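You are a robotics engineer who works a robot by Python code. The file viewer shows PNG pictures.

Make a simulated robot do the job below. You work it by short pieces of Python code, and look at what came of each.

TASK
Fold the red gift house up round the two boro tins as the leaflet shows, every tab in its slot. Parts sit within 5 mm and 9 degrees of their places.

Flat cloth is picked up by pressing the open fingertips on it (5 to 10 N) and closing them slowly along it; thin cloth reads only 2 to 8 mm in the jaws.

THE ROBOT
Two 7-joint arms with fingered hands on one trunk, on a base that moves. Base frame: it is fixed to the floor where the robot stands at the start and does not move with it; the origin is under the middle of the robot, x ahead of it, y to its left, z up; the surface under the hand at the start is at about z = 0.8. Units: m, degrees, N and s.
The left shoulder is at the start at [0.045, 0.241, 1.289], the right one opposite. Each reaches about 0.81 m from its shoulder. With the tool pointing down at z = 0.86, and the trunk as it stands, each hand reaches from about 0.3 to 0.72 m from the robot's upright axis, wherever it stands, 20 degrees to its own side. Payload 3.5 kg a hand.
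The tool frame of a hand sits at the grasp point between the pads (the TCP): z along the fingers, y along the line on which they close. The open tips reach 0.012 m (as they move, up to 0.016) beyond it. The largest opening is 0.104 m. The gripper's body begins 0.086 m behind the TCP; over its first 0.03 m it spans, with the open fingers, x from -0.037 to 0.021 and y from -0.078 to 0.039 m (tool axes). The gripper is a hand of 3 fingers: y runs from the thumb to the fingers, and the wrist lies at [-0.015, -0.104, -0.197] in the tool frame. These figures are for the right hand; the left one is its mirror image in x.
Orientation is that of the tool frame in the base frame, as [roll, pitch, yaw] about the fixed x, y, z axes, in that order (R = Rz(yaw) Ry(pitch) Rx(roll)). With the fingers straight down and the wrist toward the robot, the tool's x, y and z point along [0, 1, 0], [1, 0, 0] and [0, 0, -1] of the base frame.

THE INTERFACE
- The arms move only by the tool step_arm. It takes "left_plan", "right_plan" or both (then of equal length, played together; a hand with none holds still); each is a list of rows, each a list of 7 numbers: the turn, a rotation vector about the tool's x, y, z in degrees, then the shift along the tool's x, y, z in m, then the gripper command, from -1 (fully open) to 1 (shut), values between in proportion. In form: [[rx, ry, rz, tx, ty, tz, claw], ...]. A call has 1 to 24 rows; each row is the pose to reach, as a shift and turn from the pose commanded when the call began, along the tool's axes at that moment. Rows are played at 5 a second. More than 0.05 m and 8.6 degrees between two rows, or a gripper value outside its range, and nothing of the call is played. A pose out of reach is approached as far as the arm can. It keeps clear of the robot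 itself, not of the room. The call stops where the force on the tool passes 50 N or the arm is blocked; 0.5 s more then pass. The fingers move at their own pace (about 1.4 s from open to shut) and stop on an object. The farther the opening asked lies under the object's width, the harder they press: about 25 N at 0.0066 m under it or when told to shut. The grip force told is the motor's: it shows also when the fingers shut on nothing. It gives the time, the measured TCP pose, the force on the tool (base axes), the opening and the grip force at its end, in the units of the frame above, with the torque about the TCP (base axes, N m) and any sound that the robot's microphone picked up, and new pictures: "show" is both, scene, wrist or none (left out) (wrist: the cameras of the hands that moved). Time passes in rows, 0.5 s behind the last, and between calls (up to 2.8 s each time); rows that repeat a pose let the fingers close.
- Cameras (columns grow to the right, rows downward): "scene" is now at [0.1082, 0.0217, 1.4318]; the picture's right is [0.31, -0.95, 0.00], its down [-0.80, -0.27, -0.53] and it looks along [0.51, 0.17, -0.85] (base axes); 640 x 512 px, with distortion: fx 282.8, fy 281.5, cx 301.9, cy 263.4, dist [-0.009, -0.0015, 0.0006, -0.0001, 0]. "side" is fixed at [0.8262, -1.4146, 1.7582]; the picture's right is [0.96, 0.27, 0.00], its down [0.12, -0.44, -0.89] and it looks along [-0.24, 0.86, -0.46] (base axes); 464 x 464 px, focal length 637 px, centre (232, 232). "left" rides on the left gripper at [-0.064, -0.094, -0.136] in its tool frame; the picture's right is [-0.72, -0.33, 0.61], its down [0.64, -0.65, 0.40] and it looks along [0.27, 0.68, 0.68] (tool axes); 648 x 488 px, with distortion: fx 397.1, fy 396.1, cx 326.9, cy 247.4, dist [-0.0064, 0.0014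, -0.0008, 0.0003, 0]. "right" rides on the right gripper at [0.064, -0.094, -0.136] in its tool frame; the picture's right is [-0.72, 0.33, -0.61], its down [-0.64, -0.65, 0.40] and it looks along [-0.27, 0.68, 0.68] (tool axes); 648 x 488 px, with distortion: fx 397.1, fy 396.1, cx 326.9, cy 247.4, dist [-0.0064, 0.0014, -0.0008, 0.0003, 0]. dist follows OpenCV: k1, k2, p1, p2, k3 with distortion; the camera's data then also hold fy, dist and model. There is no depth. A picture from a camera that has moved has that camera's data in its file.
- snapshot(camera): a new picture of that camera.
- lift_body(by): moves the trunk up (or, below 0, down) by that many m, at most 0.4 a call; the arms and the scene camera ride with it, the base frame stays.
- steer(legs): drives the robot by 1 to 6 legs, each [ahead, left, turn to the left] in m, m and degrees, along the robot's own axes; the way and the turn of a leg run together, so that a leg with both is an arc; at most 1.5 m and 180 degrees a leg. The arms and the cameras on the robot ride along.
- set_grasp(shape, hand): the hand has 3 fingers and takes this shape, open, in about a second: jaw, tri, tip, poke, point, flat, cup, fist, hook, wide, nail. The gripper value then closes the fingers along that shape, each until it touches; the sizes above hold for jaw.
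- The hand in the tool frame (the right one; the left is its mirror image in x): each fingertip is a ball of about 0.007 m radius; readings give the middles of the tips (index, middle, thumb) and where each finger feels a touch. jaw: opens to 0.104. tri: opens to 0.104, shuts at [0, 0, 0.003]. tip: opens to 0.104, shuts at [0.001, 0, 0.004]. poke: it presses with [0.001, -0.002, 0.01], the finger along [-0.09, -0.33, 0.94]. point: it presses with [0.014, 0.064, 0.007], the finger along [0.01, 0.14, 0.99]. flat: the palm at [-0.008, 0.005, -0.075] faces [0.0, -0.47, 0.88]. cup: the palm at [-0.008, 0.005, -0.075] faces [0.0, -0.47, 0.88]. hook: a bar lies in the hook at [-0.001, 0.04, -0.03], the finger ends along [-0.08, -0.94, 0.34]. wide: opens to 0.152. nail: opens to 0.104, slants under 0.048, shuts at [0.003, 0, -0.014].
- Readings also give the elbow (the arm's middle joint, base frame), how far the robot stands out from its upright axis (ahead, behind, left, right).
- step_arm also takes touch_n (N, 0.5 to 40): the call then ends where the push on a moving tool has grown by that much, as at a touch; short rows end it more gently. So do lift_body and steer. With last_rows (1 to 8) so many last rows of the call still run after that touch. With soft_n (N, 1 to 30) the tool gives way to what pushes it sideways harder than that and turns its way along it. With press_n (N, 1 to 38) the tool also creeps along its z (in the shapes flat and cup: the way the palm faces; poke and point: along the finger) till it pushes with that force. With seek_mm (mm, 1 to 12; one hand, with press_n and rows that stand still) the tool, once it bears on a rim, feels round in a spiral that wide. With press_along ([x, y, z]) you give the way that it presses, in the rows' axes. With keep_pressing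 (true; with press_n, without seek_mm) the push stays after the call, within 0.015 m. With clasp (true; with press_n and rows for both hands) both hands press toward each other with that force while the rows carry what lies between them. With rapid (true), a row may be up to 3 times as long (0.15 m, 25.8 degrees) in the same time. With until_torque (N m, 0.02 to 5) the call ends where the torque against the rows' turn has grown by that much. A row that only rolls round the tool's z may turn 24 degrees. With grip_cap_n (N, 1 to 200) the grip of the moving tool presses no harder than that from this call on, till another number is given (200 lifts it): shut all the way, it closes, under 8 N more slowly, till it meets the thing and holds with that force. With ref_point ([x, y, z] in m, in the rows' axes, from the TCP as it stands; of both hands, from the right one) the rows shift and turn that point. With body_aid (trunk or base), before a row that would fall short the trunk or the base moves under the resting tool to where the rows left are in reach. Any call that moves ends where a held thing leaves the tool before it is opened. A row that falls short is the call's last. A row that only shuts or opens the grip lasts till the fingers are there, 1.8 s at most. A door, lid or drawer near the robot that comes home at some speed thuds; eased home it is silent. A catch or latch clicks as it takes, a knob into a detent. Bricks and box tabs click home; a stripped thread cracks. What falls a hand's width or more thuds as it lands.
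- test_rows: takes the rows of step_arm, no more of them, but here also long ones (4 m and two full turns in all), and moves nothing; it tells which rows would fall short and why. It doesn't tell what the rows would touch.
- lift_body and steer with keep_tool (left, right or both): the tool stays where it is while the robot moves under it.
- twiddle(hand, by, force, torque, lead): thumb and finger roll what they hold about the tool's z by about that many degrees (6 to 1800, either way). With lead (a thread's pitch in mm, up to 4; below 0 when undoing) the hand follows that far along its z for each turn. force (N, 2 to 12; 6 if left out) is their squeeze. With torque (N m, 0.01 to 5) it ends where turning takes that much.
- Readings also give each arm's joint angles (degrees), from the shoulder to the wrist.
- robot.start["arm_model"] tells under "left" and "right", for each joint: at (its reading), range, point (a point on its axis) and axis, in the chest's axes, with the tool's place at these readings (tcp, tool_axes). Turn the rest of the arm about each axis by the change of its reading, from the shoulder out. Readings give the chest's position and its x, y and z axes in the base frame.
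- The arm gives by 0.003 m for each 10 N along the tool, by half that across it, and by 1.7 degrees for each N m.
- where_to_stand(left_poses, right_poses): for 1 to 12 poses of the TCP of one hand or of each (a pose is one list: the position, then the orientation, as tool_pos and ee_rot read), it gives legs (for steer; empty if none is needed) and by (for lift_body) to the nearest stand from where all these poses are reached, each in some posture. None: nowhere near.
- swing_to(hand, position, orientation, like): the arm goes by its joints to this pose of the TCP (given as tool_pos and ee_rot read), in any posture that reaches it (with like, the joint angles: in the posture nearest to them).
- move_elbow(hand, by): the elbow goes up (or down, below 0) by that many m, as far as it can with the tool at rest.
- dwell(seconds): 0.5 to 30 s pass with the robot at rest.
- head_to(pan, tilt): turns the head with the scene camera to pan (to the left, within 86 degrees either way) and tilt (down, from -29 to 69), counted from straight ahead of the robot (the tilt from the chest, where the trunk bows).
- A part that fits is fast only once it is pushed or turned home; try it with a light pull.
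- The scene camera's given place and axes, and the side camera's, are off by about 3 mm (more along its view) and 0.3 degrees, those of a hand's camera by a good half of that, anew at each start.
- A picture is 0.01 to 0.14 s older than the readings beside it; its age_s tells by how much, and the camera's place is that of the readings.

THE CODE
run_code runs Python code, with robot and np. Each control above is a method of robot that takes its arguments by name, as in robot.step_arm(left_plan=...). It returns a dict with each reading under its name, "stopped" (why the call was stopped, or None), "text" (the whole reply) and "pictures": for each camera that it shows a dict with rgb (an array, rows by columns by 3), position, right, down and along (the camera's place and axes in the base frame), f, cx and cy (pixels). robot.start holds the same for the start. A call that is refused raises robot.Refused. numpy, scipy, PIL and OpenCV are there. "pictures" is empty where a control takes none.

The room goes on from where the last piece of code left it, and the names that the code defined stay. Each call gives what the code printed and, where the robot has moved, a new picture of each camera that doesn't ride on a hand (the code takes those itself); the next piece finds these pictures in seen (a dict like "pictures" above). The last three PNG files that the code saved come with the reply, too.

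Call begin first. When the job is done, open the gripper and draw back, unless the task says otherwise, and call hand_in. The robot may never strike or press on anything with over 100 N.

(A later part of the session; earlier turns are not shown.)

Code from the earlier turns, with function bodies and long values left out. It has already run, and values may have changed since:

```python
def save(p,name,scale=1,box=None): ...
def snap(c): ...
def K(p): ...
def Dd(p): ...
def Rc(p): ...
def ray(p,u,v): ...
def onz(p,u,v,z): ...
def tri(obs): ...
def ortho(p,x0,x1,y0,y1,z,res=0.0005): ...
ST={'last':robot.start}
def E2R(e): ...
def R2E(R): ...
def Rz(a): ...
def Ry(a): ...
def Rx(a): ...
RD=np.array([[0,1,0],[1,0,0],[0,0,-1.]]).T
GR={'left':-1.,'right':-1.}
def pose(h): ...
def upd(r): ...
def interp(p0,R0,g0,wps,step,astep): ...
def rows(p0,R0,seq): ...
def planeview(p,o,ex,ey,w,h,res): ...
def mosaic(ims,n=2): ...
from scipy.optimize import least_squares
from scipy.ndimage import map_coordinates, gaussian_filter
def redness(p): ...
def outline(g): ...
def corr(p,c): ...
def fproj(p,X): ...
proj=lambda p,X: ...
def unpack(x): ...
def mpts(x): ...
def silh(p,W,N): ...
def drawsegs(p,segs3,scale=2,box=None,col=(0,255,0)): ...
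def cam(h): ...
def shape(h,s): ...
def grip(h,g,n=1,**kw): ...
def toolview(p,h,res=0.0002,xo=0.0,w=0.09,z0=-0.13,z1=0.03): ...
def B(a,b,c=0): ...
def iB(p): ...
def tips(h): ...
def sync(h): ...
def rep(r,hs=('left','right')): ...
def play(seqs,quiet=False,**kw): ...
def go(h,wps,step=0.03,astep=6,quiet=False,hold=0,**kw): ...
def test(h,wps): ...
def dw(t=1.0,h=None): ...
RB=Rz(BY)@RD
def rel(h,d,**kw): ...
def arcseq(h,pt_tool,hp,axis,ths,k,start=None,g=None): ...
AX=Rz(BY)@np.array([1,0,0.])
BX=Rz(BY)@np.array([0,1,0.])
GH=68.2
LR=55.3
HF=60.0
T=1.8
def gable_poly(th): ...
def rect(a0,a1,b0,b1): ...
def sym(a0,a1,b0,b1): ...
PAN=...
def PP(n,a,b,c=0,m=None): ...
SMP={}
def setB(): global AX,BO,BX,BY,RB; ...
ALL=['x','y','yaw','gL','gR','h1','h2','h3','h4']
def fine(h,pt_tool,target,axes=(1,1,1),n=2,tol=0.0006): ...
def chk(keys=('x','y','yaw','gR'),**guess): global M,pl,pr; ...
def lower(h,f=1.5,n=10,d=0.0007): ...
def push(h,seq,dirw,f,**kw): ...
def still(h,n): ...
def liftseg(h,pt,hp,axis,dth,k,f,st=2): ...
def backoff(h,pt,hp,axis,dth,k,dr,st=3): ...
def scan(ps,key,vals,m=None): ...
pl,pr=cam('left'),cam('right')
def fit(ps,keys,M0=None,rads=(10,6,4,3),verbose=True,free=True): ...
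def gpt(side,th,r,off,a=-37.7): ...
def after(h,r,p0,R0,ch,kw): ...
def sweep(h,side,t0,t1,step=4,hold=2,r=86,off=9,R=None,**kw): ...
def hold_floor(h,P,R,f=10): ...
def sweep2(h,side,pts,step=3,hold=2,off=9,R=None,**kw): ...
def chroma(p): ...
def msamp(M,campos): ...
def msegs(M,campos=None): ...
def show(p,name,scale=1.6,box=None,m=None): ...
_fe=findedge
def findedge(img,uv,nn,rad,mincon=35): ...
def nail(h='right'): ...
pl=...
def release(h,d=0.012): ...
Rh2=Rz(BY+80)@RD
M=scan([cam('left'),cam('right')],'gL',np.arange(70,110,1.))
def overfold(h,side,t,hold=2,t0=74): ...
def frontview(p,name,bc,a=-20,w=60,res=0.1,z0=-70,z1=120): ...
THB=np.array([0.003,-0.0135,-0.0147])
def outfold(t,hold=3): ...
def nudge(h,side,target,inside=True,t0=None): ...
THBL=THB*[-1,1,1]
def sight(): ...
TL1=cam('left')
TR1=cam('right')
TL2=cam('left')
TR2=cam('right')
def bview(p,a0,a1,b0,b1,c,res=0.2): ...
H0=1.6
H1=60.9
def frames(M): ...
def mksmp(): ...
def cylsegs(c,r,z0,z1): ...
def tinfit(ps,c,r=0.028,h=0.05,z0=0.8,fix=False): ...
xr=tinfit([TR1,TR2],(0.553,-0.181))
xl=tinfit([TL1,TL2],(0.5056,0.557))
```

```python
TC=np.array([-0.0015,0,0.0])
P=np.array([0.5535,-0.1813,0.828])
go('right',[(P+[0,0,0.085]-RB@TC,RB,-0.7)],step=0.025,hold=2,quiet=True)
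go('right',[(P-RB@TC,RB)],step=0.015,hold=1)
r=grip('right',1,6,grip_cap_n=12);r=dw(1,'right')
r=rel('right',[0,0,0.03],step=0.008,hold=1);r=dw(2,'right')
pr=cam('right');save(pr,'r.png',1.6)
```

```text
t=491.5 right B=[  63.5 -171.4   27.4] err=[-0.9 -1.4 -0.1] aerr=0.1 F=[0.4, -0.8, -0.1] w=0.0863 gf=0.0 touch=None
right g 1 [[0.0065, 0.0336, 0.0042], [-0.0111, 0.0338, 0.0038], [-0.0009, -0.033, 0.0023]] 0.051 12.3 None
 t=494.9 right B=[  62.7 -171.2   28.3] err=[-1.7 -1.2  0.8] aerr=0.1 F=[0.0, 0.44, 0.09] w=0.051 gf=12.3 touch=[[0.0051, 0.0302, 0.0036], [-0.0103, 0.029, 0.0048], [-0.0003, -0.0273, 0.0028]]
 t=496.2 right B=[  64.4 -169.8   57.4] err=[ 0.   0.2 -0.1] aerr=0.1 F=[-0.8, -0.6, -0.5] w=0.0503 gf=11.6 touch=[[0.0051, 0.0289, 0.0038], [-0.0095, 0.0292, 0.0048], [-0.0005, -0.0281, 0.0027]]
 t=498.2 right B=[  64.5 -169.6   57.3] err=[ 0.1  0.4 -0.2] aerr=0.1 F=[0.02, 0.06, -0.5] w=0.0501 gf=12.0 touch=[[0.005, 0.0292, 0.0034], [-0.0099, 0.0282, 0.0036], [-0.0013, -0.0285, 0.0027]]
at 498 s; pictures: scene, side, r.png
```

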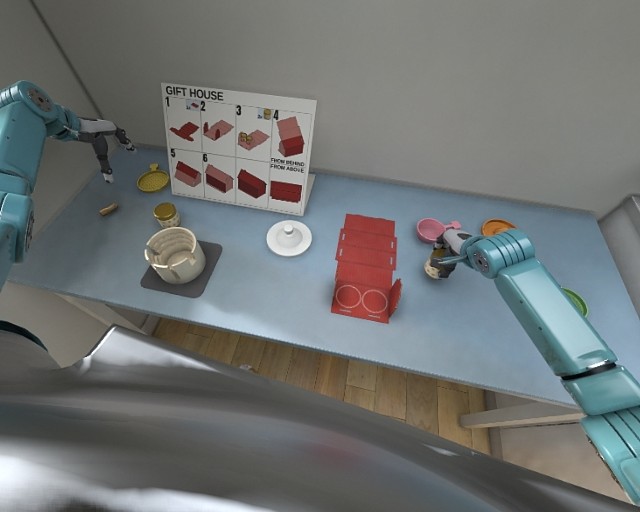

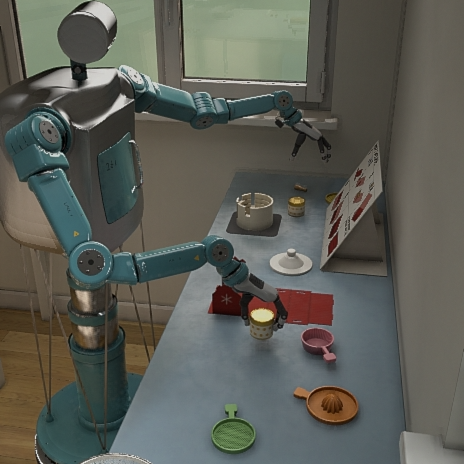

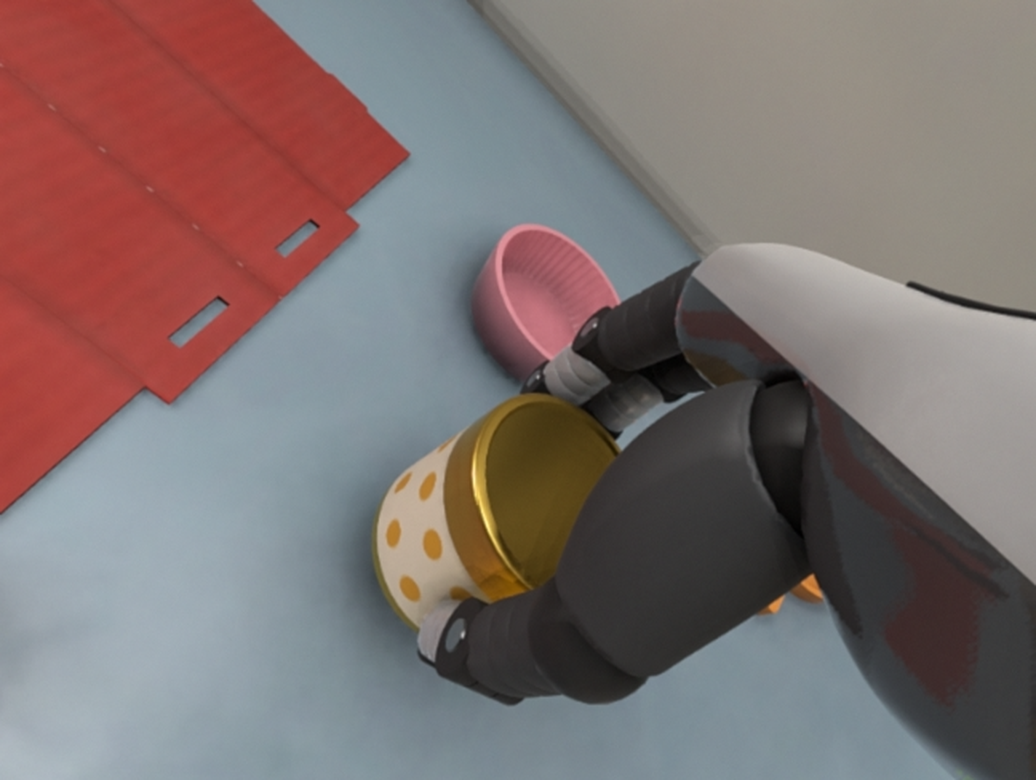

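```python
go('right',[(B(64,-170,145),RB),(B(-37.4,-29,145),RB),(B(-37.4,-29,45),RB)],step=0.02,hold=2)
def aim(h,bt):
    p=cam(h);m=fit([p],ALL[:3]+['gL' if h=='right' else 'gR'],free=True);q=dict(p,**p['fitcam'])
    tp,tR=pose(h);x=tinfit([p],tp[:2],0.0293,0.0503,tp[2]-0.028,fix=True)
    # tin centre in the frame of the fitted camera
    X=np.r_[x[:2],tp[2]-0.028];Xc=q['position']+Rc(q)@Rc(p).T@(X-p['position'])
    loc=Rz(-m['yaw'])@(Xc*1000-[m['x'],m['y'],800.5]);print('tin in tool',tR.T@(X-tp)*1000,'tin in blank',loc)
    im=drawsegs(p,cylsegs(x,x[2],X[2],X[2]+x[3]),1.6);save(im,'r.png');return np.array([-37.4-loc[0],bt-loc[1],0])/1000
e=aim('right',-32);print(e)
```

```text
t=502.5 right B=[-37.5 -28.4  44.6] err=[-0.1  0.4 -0.3] aerr=0.2 F=[-0.04, 0.29, -0.83] w=0.0504 gf=12.2 touch=[[0.005, 0.0297, 0.0039], [-0.0102, 0.0293, 0.0037], [0.0, -0.0268, 0.0023]]
fit {'x': 473.2, 'y': -18.9, 'yaw': 6.2, 'gL': 89.6} med 0.24 {'floor': 73, 'gL': 59, 'gR': 26, 'back': 13, 'r1': 33, 'r2': 33, 'front': 72}
tin in tool [-2.6708  4.1699 28.0168] tin in blank [-34.8356 -30.6408  17.4197]
[-0.0026 -0.0014  0.    ]
at 503 s; pictures: scene, side, r.png
```

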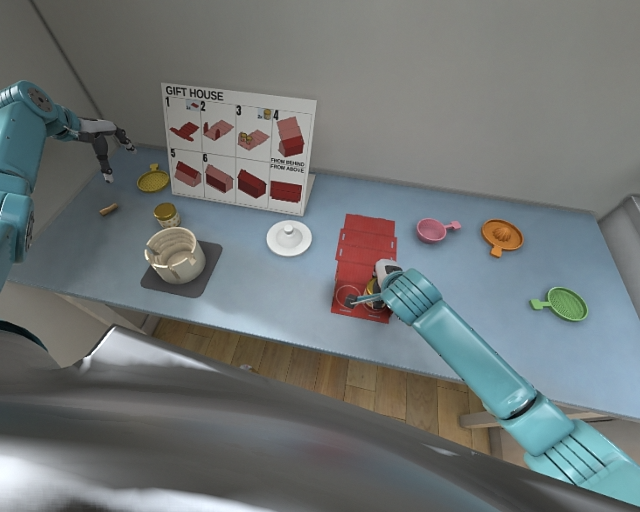

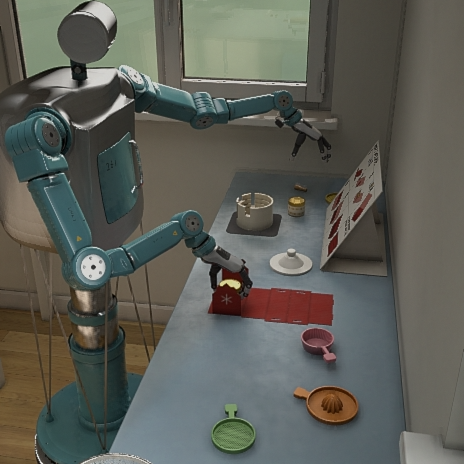

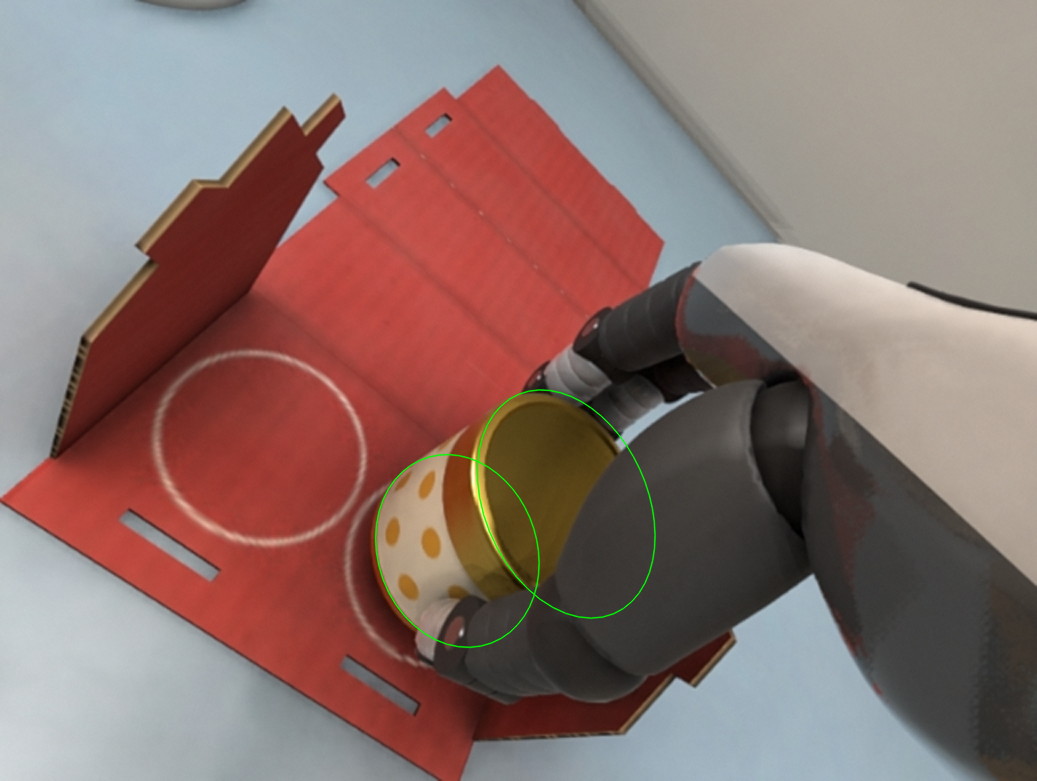

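```python
go('right',[(B(-37.4,-30.5,33),RB)],step=0.004,hold=2)
r=go('right',[(B(-37.4,-30.5,24),RB)],step=0.001,touch_n=2.5);dw(1,'right')
pr=cam('right');M=fit([pr],ALL[:4]);save(pr,'r.png',3,(150,230,400,460))
```

```text
t=503.8 right B=[-37.9 -28.   32.3] err=[-0.4  1.9 -0.5] aerr=0.1 F=[0.18, -0.24, -0.58] w=0.0504 gf=11.7 touch=[[0.0056, 0.0291, 0.004], [-0.0105, 0.0286, 0.0045], [0.0, -0.0272, 0.0032]]
STOP: stopped in row 7 (right hand): the force on the tool changed by as much as was asked; the commanded pose now lies on the row's line, as far along as the tool got
 t=505.7 right B=[-37.1 -30.3  30.2] err=[ 0.4 -0.2  0. ] aerr=0.2 F=[0.2, 0.9, 1.2] w=0.0504 gf=12.0 touch=[[0.0043, 0.029, 0.0041], [-0.0101, 0.0295, 0.0035], [-0.0003, -0.0277, 0.0029]]
 t=506.7 right B=[-37.1 -30.2  30.2] err=[ 0.4 -0.1  0. ] aerr=0.2 F=[-0.21, -0.13, 0.85] w=0.0502 gf=12.6 touch=[[0.0061, 0.0293, 0.0044], [-0.0101, 0.029, 0.0038], [0.0, -0.0275, 0.0026]]
fit {'x': 470.5, 'y': -19.8, 'yaw': 6.1, 'gL': 89.6} med 0.28 {'floor': 70, 'gL': 60, 'gR': 24, 'back': 12, 'r1': 33, 'r2': 36, 'front': 73}
at 507 s; pictures: scene, side, r.png
```

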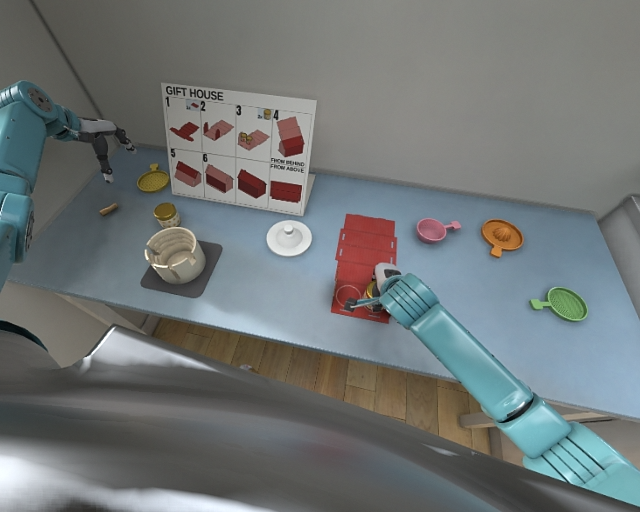

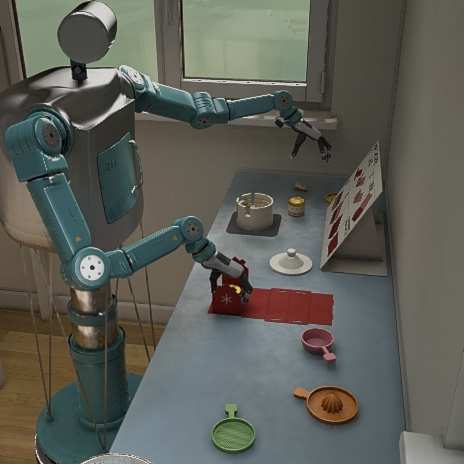

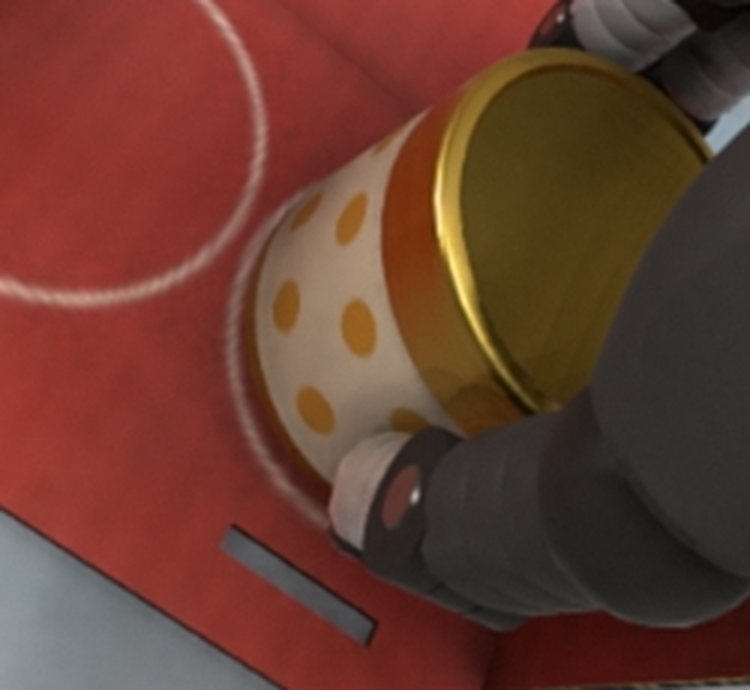

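```python
rel('right',[0,0,0.0025],quiet=True);rel('right',-AX*0.0014,hold=1,quiet=True)
r=rel('right',[0,0,-0.006],step=0.001,touch_n=2.5,quiet=True);dw(0.6,'right')
grip('right',-0.45,3);save(cam('right'),'r.png',3,(150,230,400,460))
go('right',[(B(-38,-29,150),RB),(B(-30,-170,160),RB)],step=0.02,quiet=True)
P=np.array([0.5055,0.556,0.828]);RLt=Rz(30)@RD;TCL=TC*[-1,1,1]
test('left',[(P+[0,0,0.085]-RLt@TCL,RLt),(P-RLt@TCL,RLt)])
go('left',[(P+[0,0,0.11]-RLt@TCL,RLt,-0.65)],step=0.025,hold=2)
print(ST['last']['left_elbow'],ST['last']['left_joint angles']);save(cam('left'),'l.png',1.6)
```

```text
STOP: stopped in row 6 (right hand): the force on the tool changed by as much as was asked; the commanded pose now lies on the row's line, as far along as the tool got
 t=509.7 right B=[-37.  -31.2  29.9] err=[ 1.7 -0.9 -0. ] aerr=0.2 F=[0.0, -0.6, 0.7] w=0.0502 gf=11.8 touch=[[0.0046, 0.0286, 0.0045], [-0.0094, 0.0289, 0.0037], [0.0, -0.0272, 0.0034]]
 t=510.3 right B=[-37.  -31.1  29.9] err=[ 1.8 -0.8 -0. ] aerr=0.2 F=[0.42, -0.06, 0.58] w=0.0502 gf=12.1 touch=[[0.0048, 0.0294, 0.0045], [-0.0102, 0.0289, 0.0044], [-0.0011, -0.0268, 0.0035]]
right g -0.45 [[0.0065, 0.045, 0.0041], [-0.0115, 0.0446, 0.0046], [0.001, -0.0453, 0.0037]] 0.0763 0.0 None
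every row is in reach
left fingertips at the last pose, as now bent (base frame): [[0.555, 0.578, 0.826], [0.551, 0.595, 0.827], [0.453, 0.526, 0.827]]
 t=516.4 left B=[ 95.7 568.1 138.4] err=[-0.8  1.7  0.7] aerr=0.3 F=[-0.08, -0.16, -0.14] w=0.0885 gf=0.0 touch=None
[0.1347, 0.459, 1.1046] [21.3, 46.9, 0.5, 80.7, 30.1, -66.8, 24.3]
at 516 s; pictures: scene, side, r.png, l.png
```

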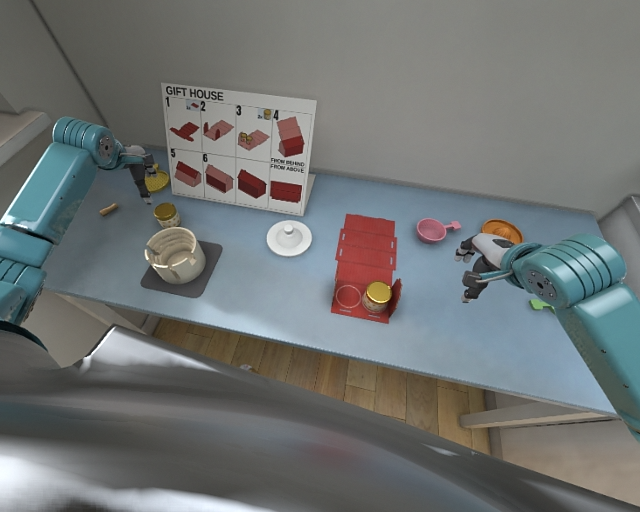

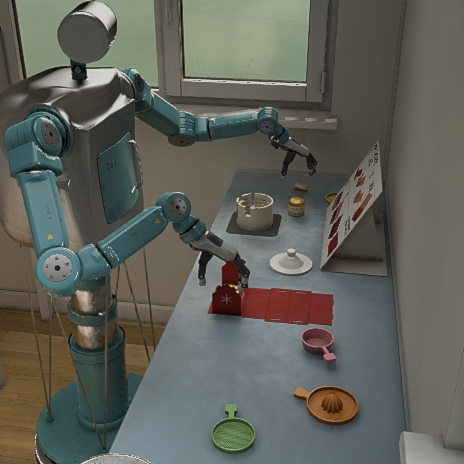

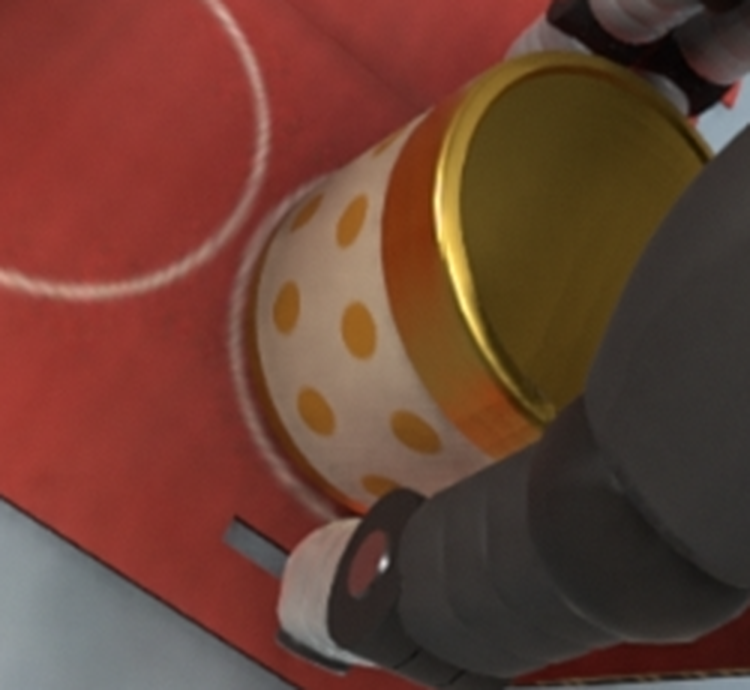

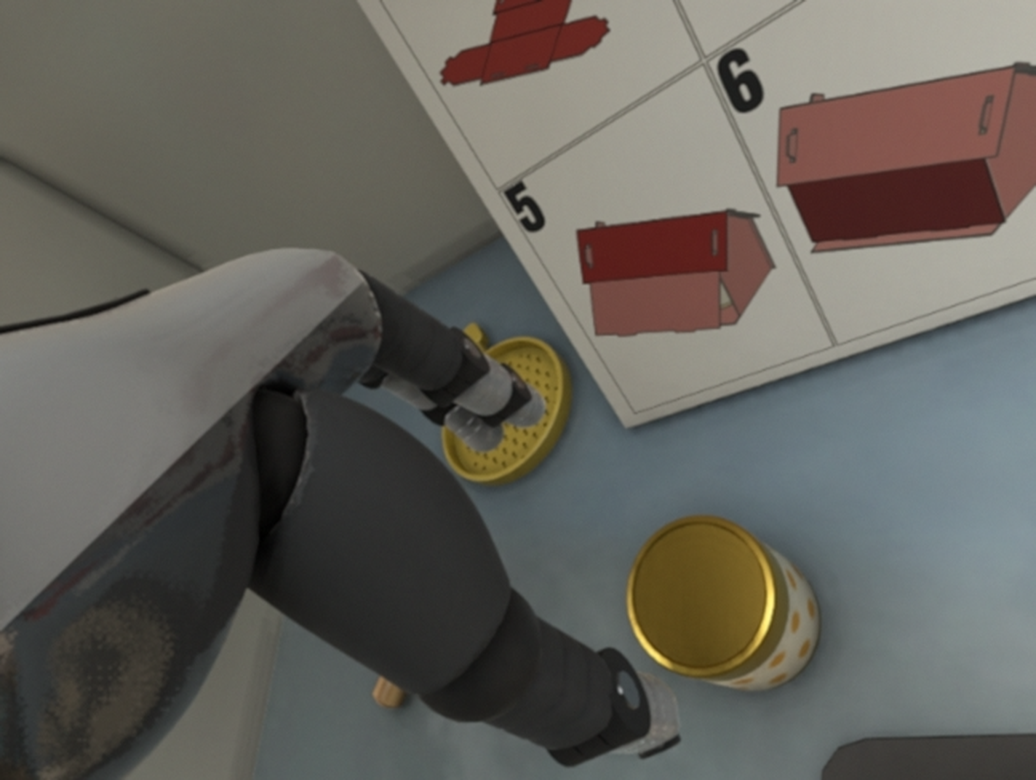

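```python
Sc=cam('scene');Sd=cam('side');print('pot rim centre',tri([(Sc,171,247),(Sd,256,199)]))
x=tinfit([cam('left'),TL1],xl,0.0293,0.0503,fix=True);print(x)
P=np.array([x[0],x[1],0.828]);RLt=Rz(22)@RD
go('left',[(P+[0,0,0.07]-RLt@TCL,RLt),(P-RLt@TCL,RLt)],step=0.015,hold=1)
r=grip('left',1,6,grip_cap_n=12);r=dw(1,'left')
r=rel('left',[0,0,0.03],step=0.008,hold=1);r=dw(1,'left')
save(cam('left'),'l.png',1.6)
```

```text
pot rim centre (array([0.3857, 0.4436, 0.8869]), [0.0053286827539555034, 0.005328682753955246])
[0.5054 0.5564 0.0293 0.0503]
 t=518.6 left B=[ 97.4 565.5  30.1] err=[ 0.7 -0.4  2. ] aerr=0.2 F=[0.9, 0.1, 0.2] w=0.0846 gf=0.0 touch=None
left g 1 [[-0.0059, 0.0324, 0.0042], [0.0112, 0.0324, 0.0045], [0.0, -0.0349, 0.003]] 0.0505 12.0 None
 t=521.9 left B=[ 97.4 565.8  30.1] err=[ 0.7 -0.1  2. ] aerr=0.2 F=[0.02, 0.01, 0.08] w=0.0505 gf=12.4 touch=[[-0.005, 0.0271, 0.0037], [0.0102, 0.0269, 0.0041], [0.0013, -0.03, 0.0032]]
 t=523.2 left B=[ 93.4 565.5  58.4] err=[-2.5 -0.3  0.2] aerr=0.2 F=[-0.2, 0.4, -0.3] w=0.0504 gf=11.7 touch=[[-0.005, 0.0273, 0.0039], [0.0095, 0.0272, 0.0034], [0.0016, -0.0299, 0.0025]]
 t=524.2 left B=[ 93.4 565.5  58.4] err=[-2.5 -0.3  0.2] aerr=0.2 F=[0.13, -0.03, -0.87] w=0.0504 gf=12.1 touch=[[-0.0054, 0.0278, 0.0046], [0.0096, 0.0271, 0.0034], [0.0009, -0.0301, 0.0029]]
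at 524 s; pictures: scene, side, l.png
```

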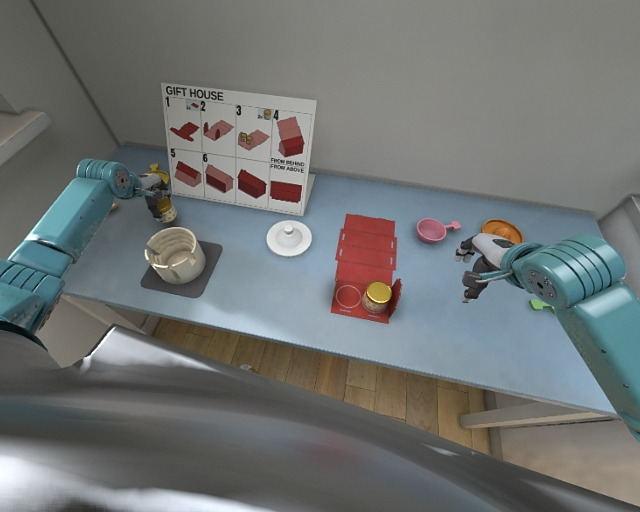

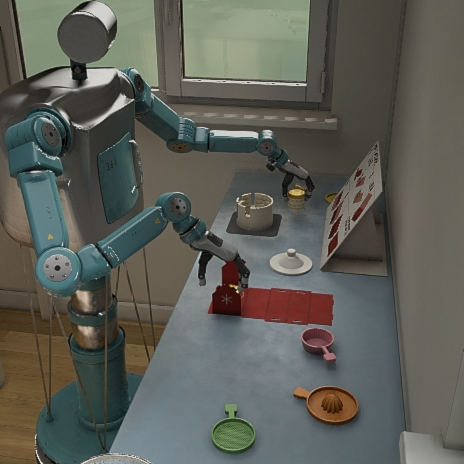

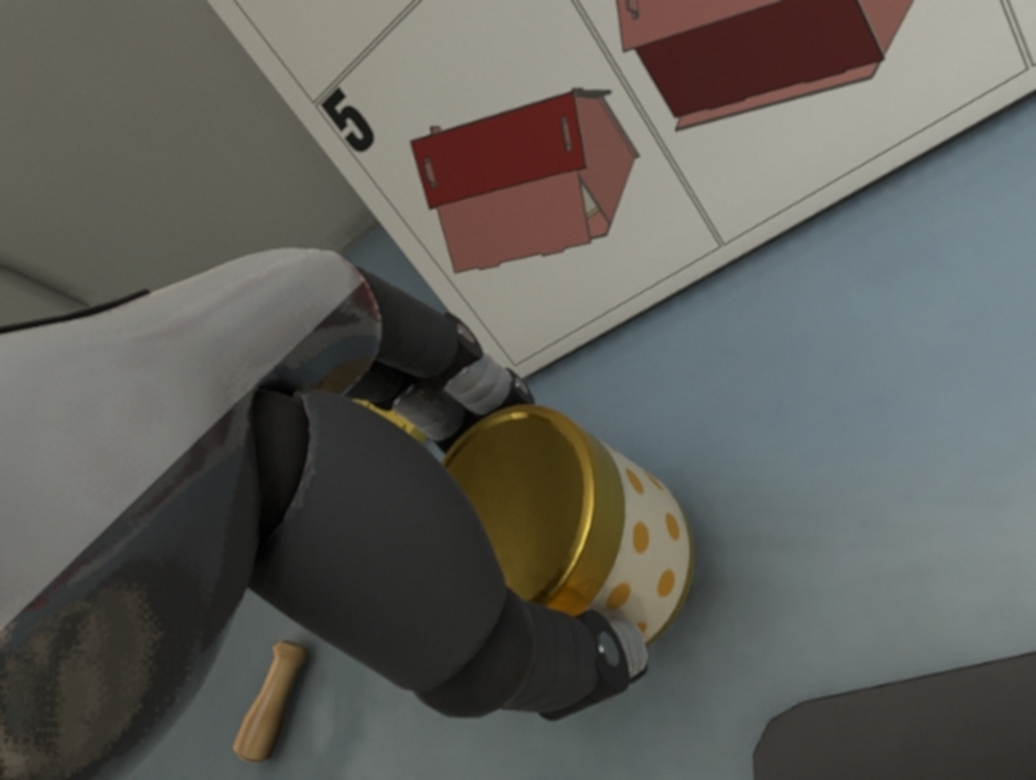

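```python
go('left',[((0.505,0.556,0.98),RLt),((0.49,0.30,0.98),RB),(B(-37,29,150),RB),(B(-37,29,45),RB)],step=0.022,hold=2)
go('left',[(B(-36.8,29.8,34),RB)],step=0.004,hold=2)
r=go('left',[(B(-36.8,29.8,25),RB)],step=0.001,touch_n=2.5);dw(1,'left')
pl=cam('left');save(pl,'l.png',3,(250,230,520,470))
```

```text
t=533.3 left B=[-37.1  30.   45.9] err=[-0.1  0.8  0.7] aerr=0.1 F=[0.38, 0.03, -0.99] w=0.05 gf=12.4 touch=[[-0.0053, 0.0262, 0.0037], [0.0108, 0.0263, 0.0041], [0.0003, -0.0299, 0.0029]]
 t=534.4 left B=[-38.4  29.6  35.1] err=[-1.2 -0.2  0.8] aerr=0.1 F=[0.44, -0.38, -1.11] w=0.0495 gf=12.0 touch=[[-0.0056, 0.0272, 0.0041], [0.0101, 0.027, 0.0038], [0.0022, -0.0299, 0.0029]]
STOP: stopped in row 7 (left hand): the force on the tool changed by as much as was asked; the commanded pose now lies on the row's line, as far along as the tool got
 t=536.3 left B=[-37.1  31.6  31. ] err=[-0.1  1.8 -0. ] aerr=0.2 F=[-0.6, -0.7, 0.3] w=0.0497 gf=12.0 touch=[[-0.0057, 0.0265, 0.0044], [0.0091, 0.0268, 0.0039], [0.001, -0.0305, 0.0026]]
 t=537.3 left B=[-37.2  31.4  31.1] err=[-0.1  1.6  0.1] aerr=0.2 F=[0.21, -0.01, 0.91] w=0.0495 gf=12.1 touch=[[-0.0066, 0.0271, 0.0035], [0.0101, 0.0255, 0.0048], [0.0003, -0.0302, 0.0036]]
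at 537 s; pictures: scene, side, l.png
```

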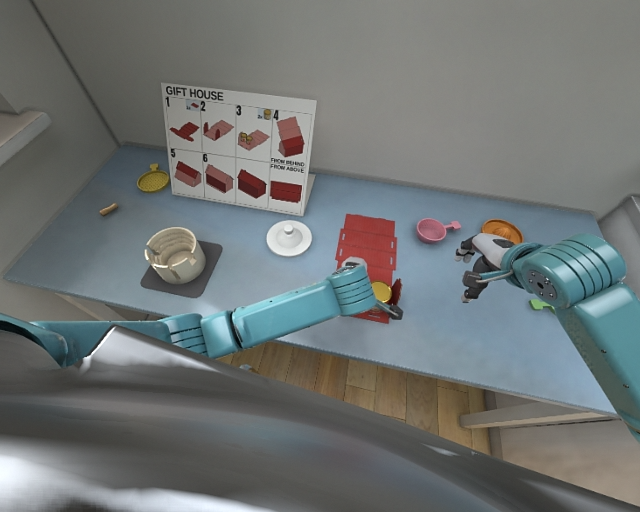

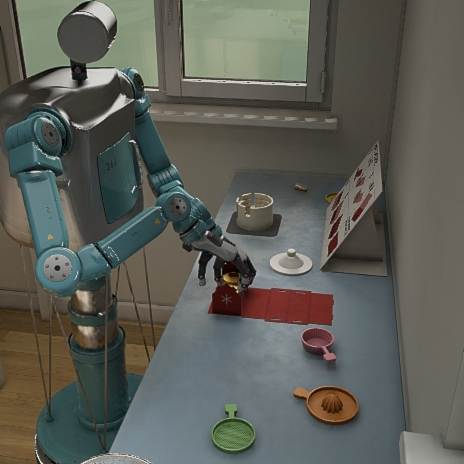

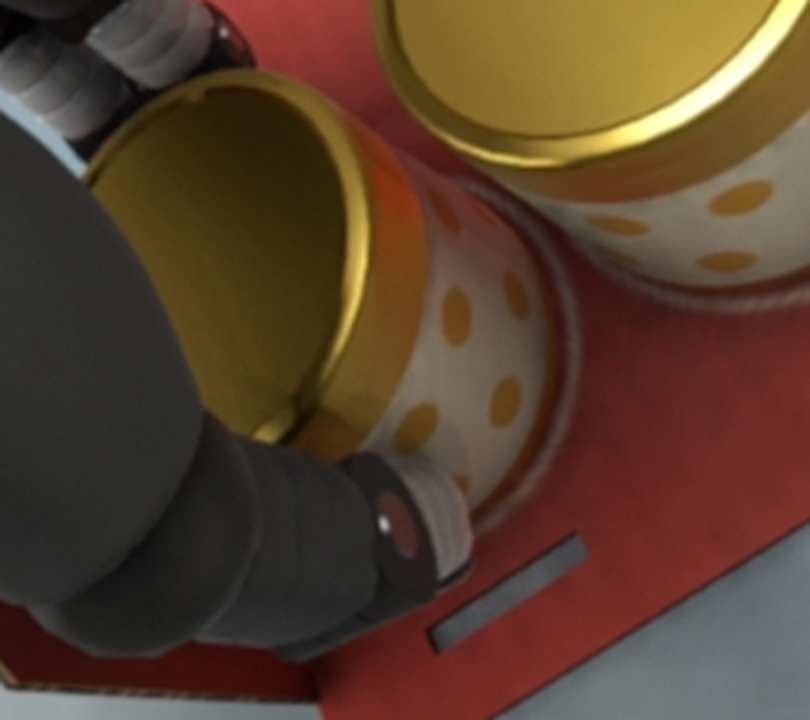

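```python
grip('left',-0.45,3)
go('left',[(B(-37,29,150),RB),(B(-45,131,150),RB),(B(-55,131,80),RB)],step=0.02,quiet=True,hold=1)
go('right',[(B(-55,-131,80),RB)],step=0.02,quiet=True,hold=1)
M.update(gL=89.5,gR=89.7);sight();V=[pl,pr];show(pl,'l.png');show(pr,'r.png')
```

```text
left g -0.45 [[-0.0075, 0.0451, 0.0036], [0.0107, 0.044, 0.004], [0.0004, -0.046, 0.0025]] 0.0759 0.1 None
fit {'x': 470.8, 'y': -19.8, 'yaw': 6.2, 'gL': 90.8, 'gR': 89.4} med 0.24 {'floor': 90, 'gL': 15, 'gR': 42, 'back': 31, 'r1': 119, 'r2': 78, 'front': 96}
[-147.2908   70.8164  214.8945] [-149.3876  -67.5169  214.6308]
at 544 s; pictures: scene, side, a.png, l.png, r.png
```

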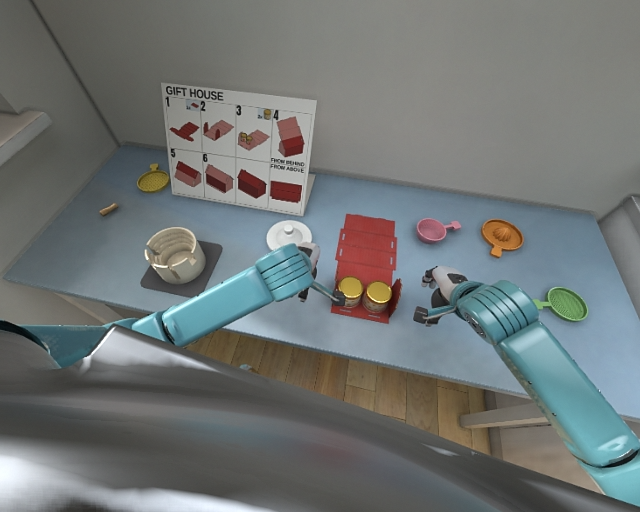

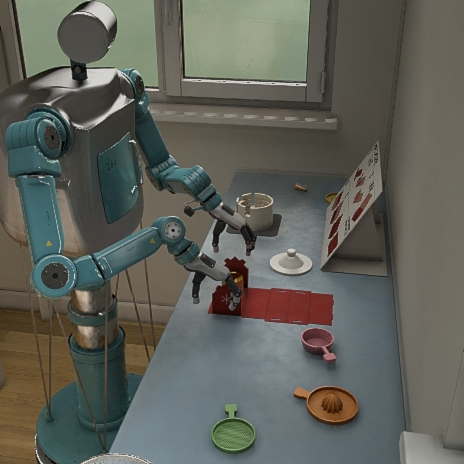

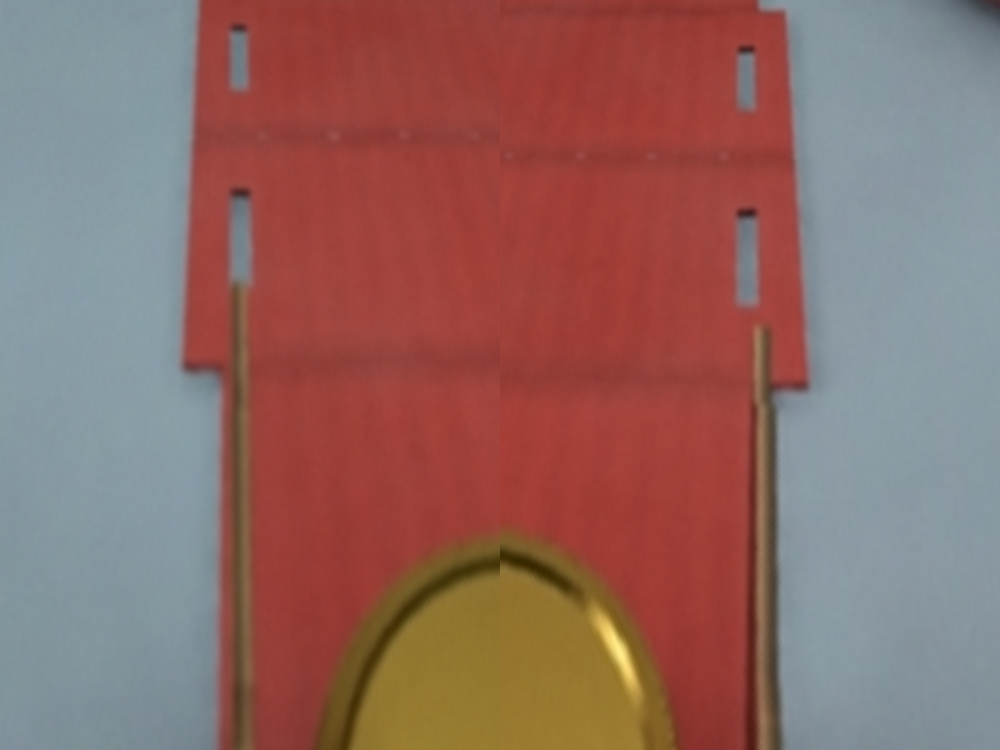

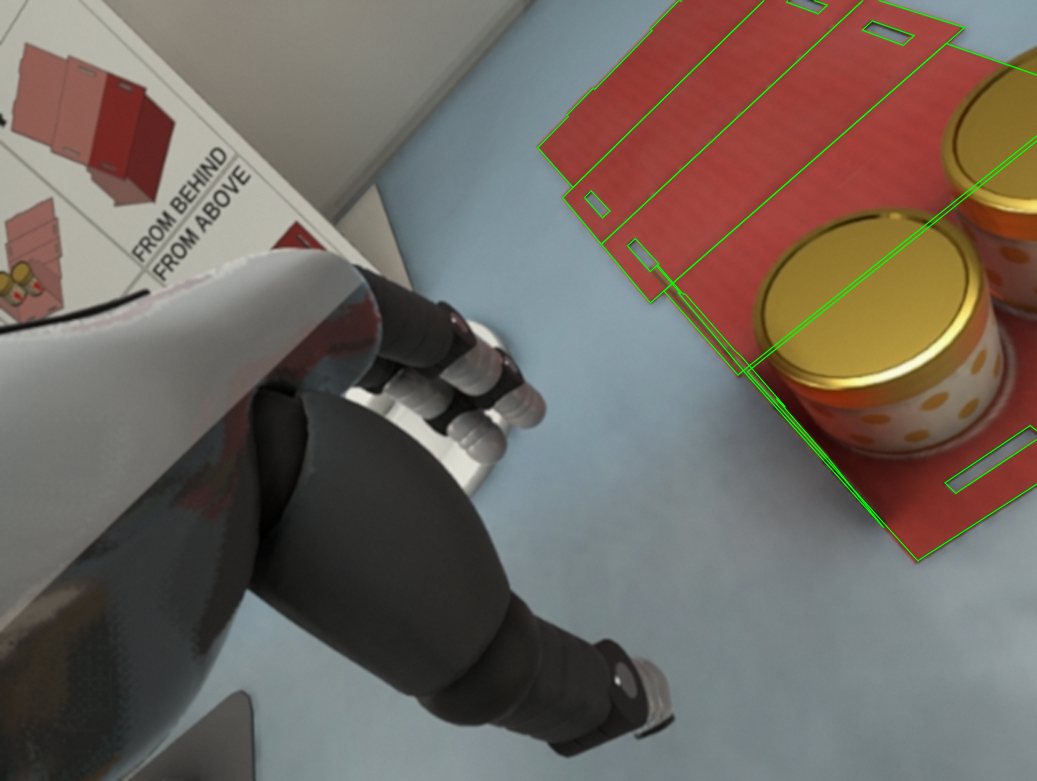

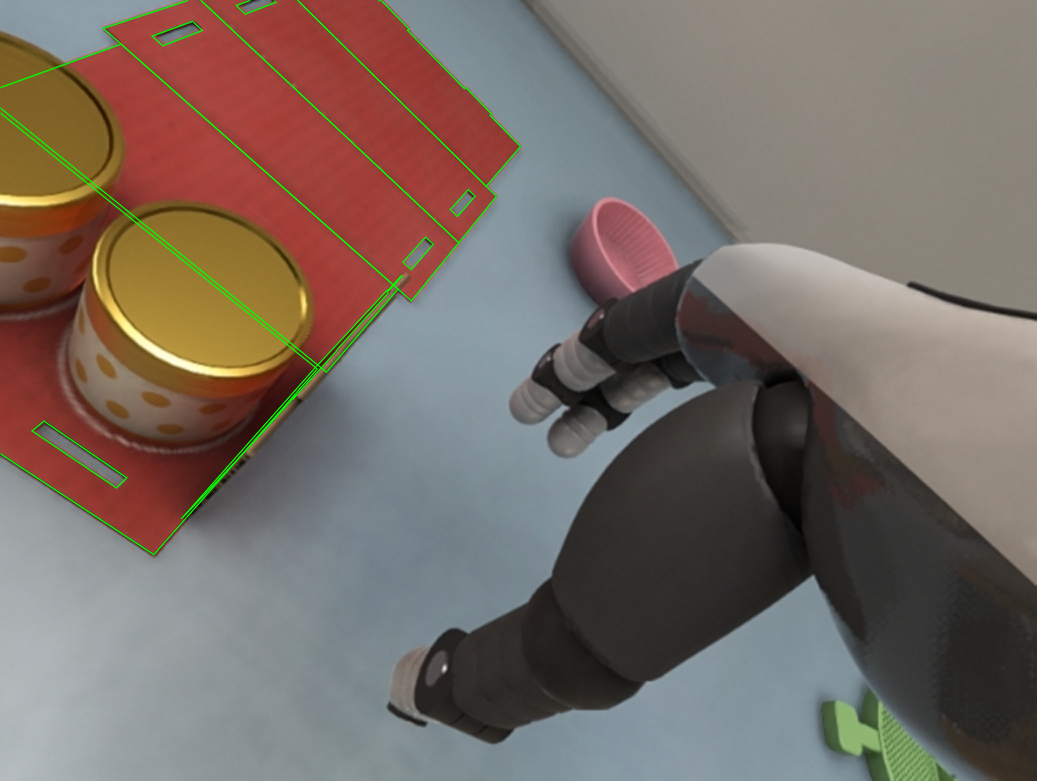

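```python
def nudge2(h,side,delta,pt,rad=8.0):
    key='gL' if side>0 else 'gR';sg=-1 if delta>0 else 1;off=-sg*rad
    go(h,[(gpt(side,90+sg*8,125,off)-RB@pt,RB),(gpt(side,90+sg*6,86,off)-RB@pt,RB)],step=0.02,hold=1,quiet=True)
    def meas():
        v=[fit([cam(h)],ALL[:3]+[key],verbose=False)[key] for i in range(2)];return np.mean(v)
    a0=meas();u=a0+sg*3.2
    for i in range(25):
        play({h:[(gpt(side,u,86,off)-RB@pt,RB,GR[h])]*2},quiet=True);a=meas();print(round(u,1),round(a-a0,2),end=' | ')
        e=(a0+delta-a)*-sg
        if e<0.2: break
        u-=sg*(0.5 if abs(a-a0)<0.25 else min(0.5,0.7*e))
    play({h:[(gpt(side,u+sg*6,86,off)-RB@pt,RB,GR[h])]*2},quiet=True);a=meas();print('final',a0,a);M[key]=a
M.update(gL=89.3,gR=89.1)
IX=np.array([0.0065,0.045,0.004])
go('left',[(B(-60,200,120),RB)],quiet=True)
nudge2('right',-1,1.1,IX)
go('right',[(B(-60,-131,130),RB),(B(-60,-200,120),RB)],quiet=True)
nudge2('left',1,0.85,IX*[-1,1,1])
go('left',[(B(-55,129,110),RB),(B(-55,129,80),RB)],step=0.02,quiet=True,hold=1)
go('right',[(B(-55,-131,80),RB)],step=0.02,quiet=True,hold=1)
sight()
```

```text
86.3 0.03 | 86.8 0.06 | 87.3 0.14 | 87.8 0.19 | 88.3 0.06 | 88.8 0.06 | 89.3 0.32 | 89.8 0.64 | 90.1 0.87 | 90.3 0.86 | 90.5 0.86 | 90.6 0.88 | 90.8 0.92 | final 89.50207116993879 90.32311486244859
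86.4 0.04 | 86.9 0.04 | 87.4 0.09 | 87.9 0.12 | 88.4 0.49 | 88.7 0.59 | 88.9 0.91 | final 89.6282690786147 90.40545777344752
fit {'x': 471.3, 'y': -19.1, 'yaw': 6.1, 'gL': 90.4, 'gR': 90.2} med 0.19 {'floor': 65, 'gL': 46, 'gR': 44, 'back': 42, 'r1': 115, 'r2': 76, 'front': 94}
[-147.4584   65.5441  214.676 ] [-147.1017  -66.6034  211.6284]
at 566 s; pictures: scene, side, a.png
```

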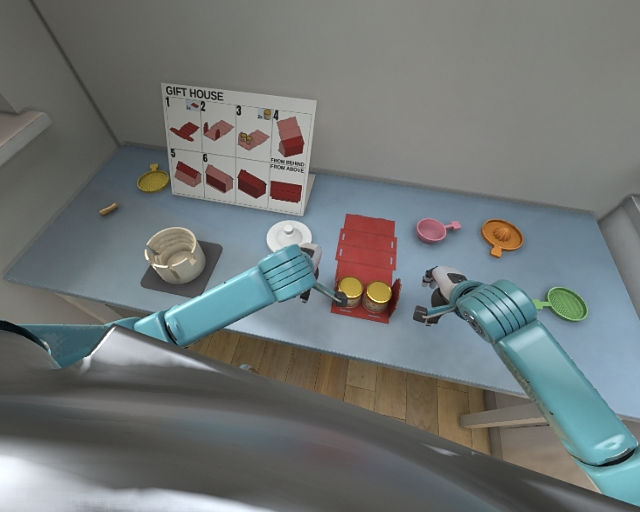

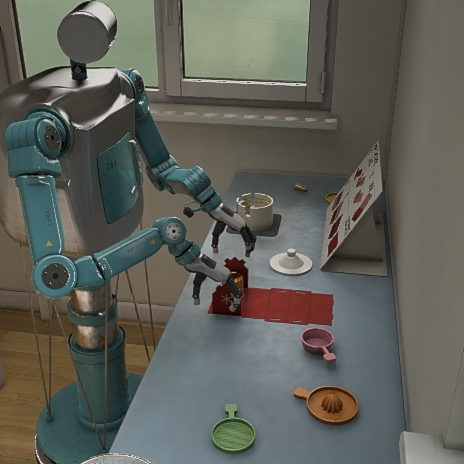

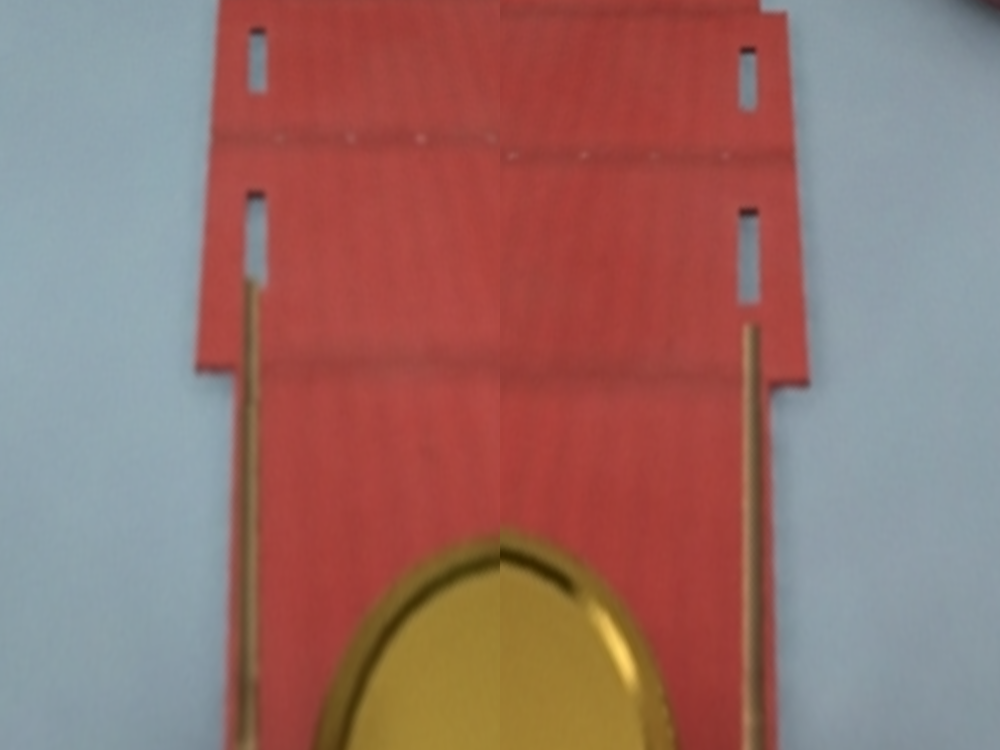

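```python
go('left',[(B(-55,150,200),RB),((0.46,0.17,1.05),Rz(-60)@Ry(-25)@RD)],quiet=True)
Rv=Rz(20)@Rx(26)@RD
go('right',[(B(-55,-131,200),RB),((0.425,0.02,0.985),Rv)],step=0.02,hold=1)
ims=[];HP={}
for s in('flat','point','poke'):
    shape('right',s);dw(1);p=cam('left');HP[s]=(p,pose('right'),ST['last']['right_fingertips']);print(ST['last']['right_fingertips']);save(toolview(p,'right',0.00025,0.005,0.13,-0.16,0.03),s+'.png')
```

```text
t=573.1 right B=[-42.   44.4 185.1] err=[-0.1  0.6  0.6] aerr=0.2 F=[-1.1, -1.1, 0.3] w=0.0763 gf=0.0 touch=None
right flat [[0.0107, 0.0913, -0.0209], [-0.0113, 0.1023, -0.016], [0.0466, 0.0531, -0.0447]] 0.096
[[0.012, 0.0961, -0.0235], [-0.0096, 0.1052, -0.0199], [0.0411, 0.0565, -0.0471]]
right point [[0.0149, 0.066, -0.0017], [-0.0096, -0.0091, -0.0513], [0.0186, 0.0351, -0.0284]] 0.0
[[0.0138, 0.0622, 0.0005], [-0.01, -0.0074, -0.0568], [0.0172, 0.0312, -0.027]]
right poke [[0.002, 0.0056, 0.0036], [-0.0085, -0.0039, -0.0423], [0.0116, 0.0007, -0.0374]] 0.0
[[0.0019, 0.0013, 0.003], [-0.0098, -0.0044, -0.0469], [0.0061, -0.0034, -0.0408]]
at 580 s; pictures: scene, side, flat.png, point.png, poke.png
```

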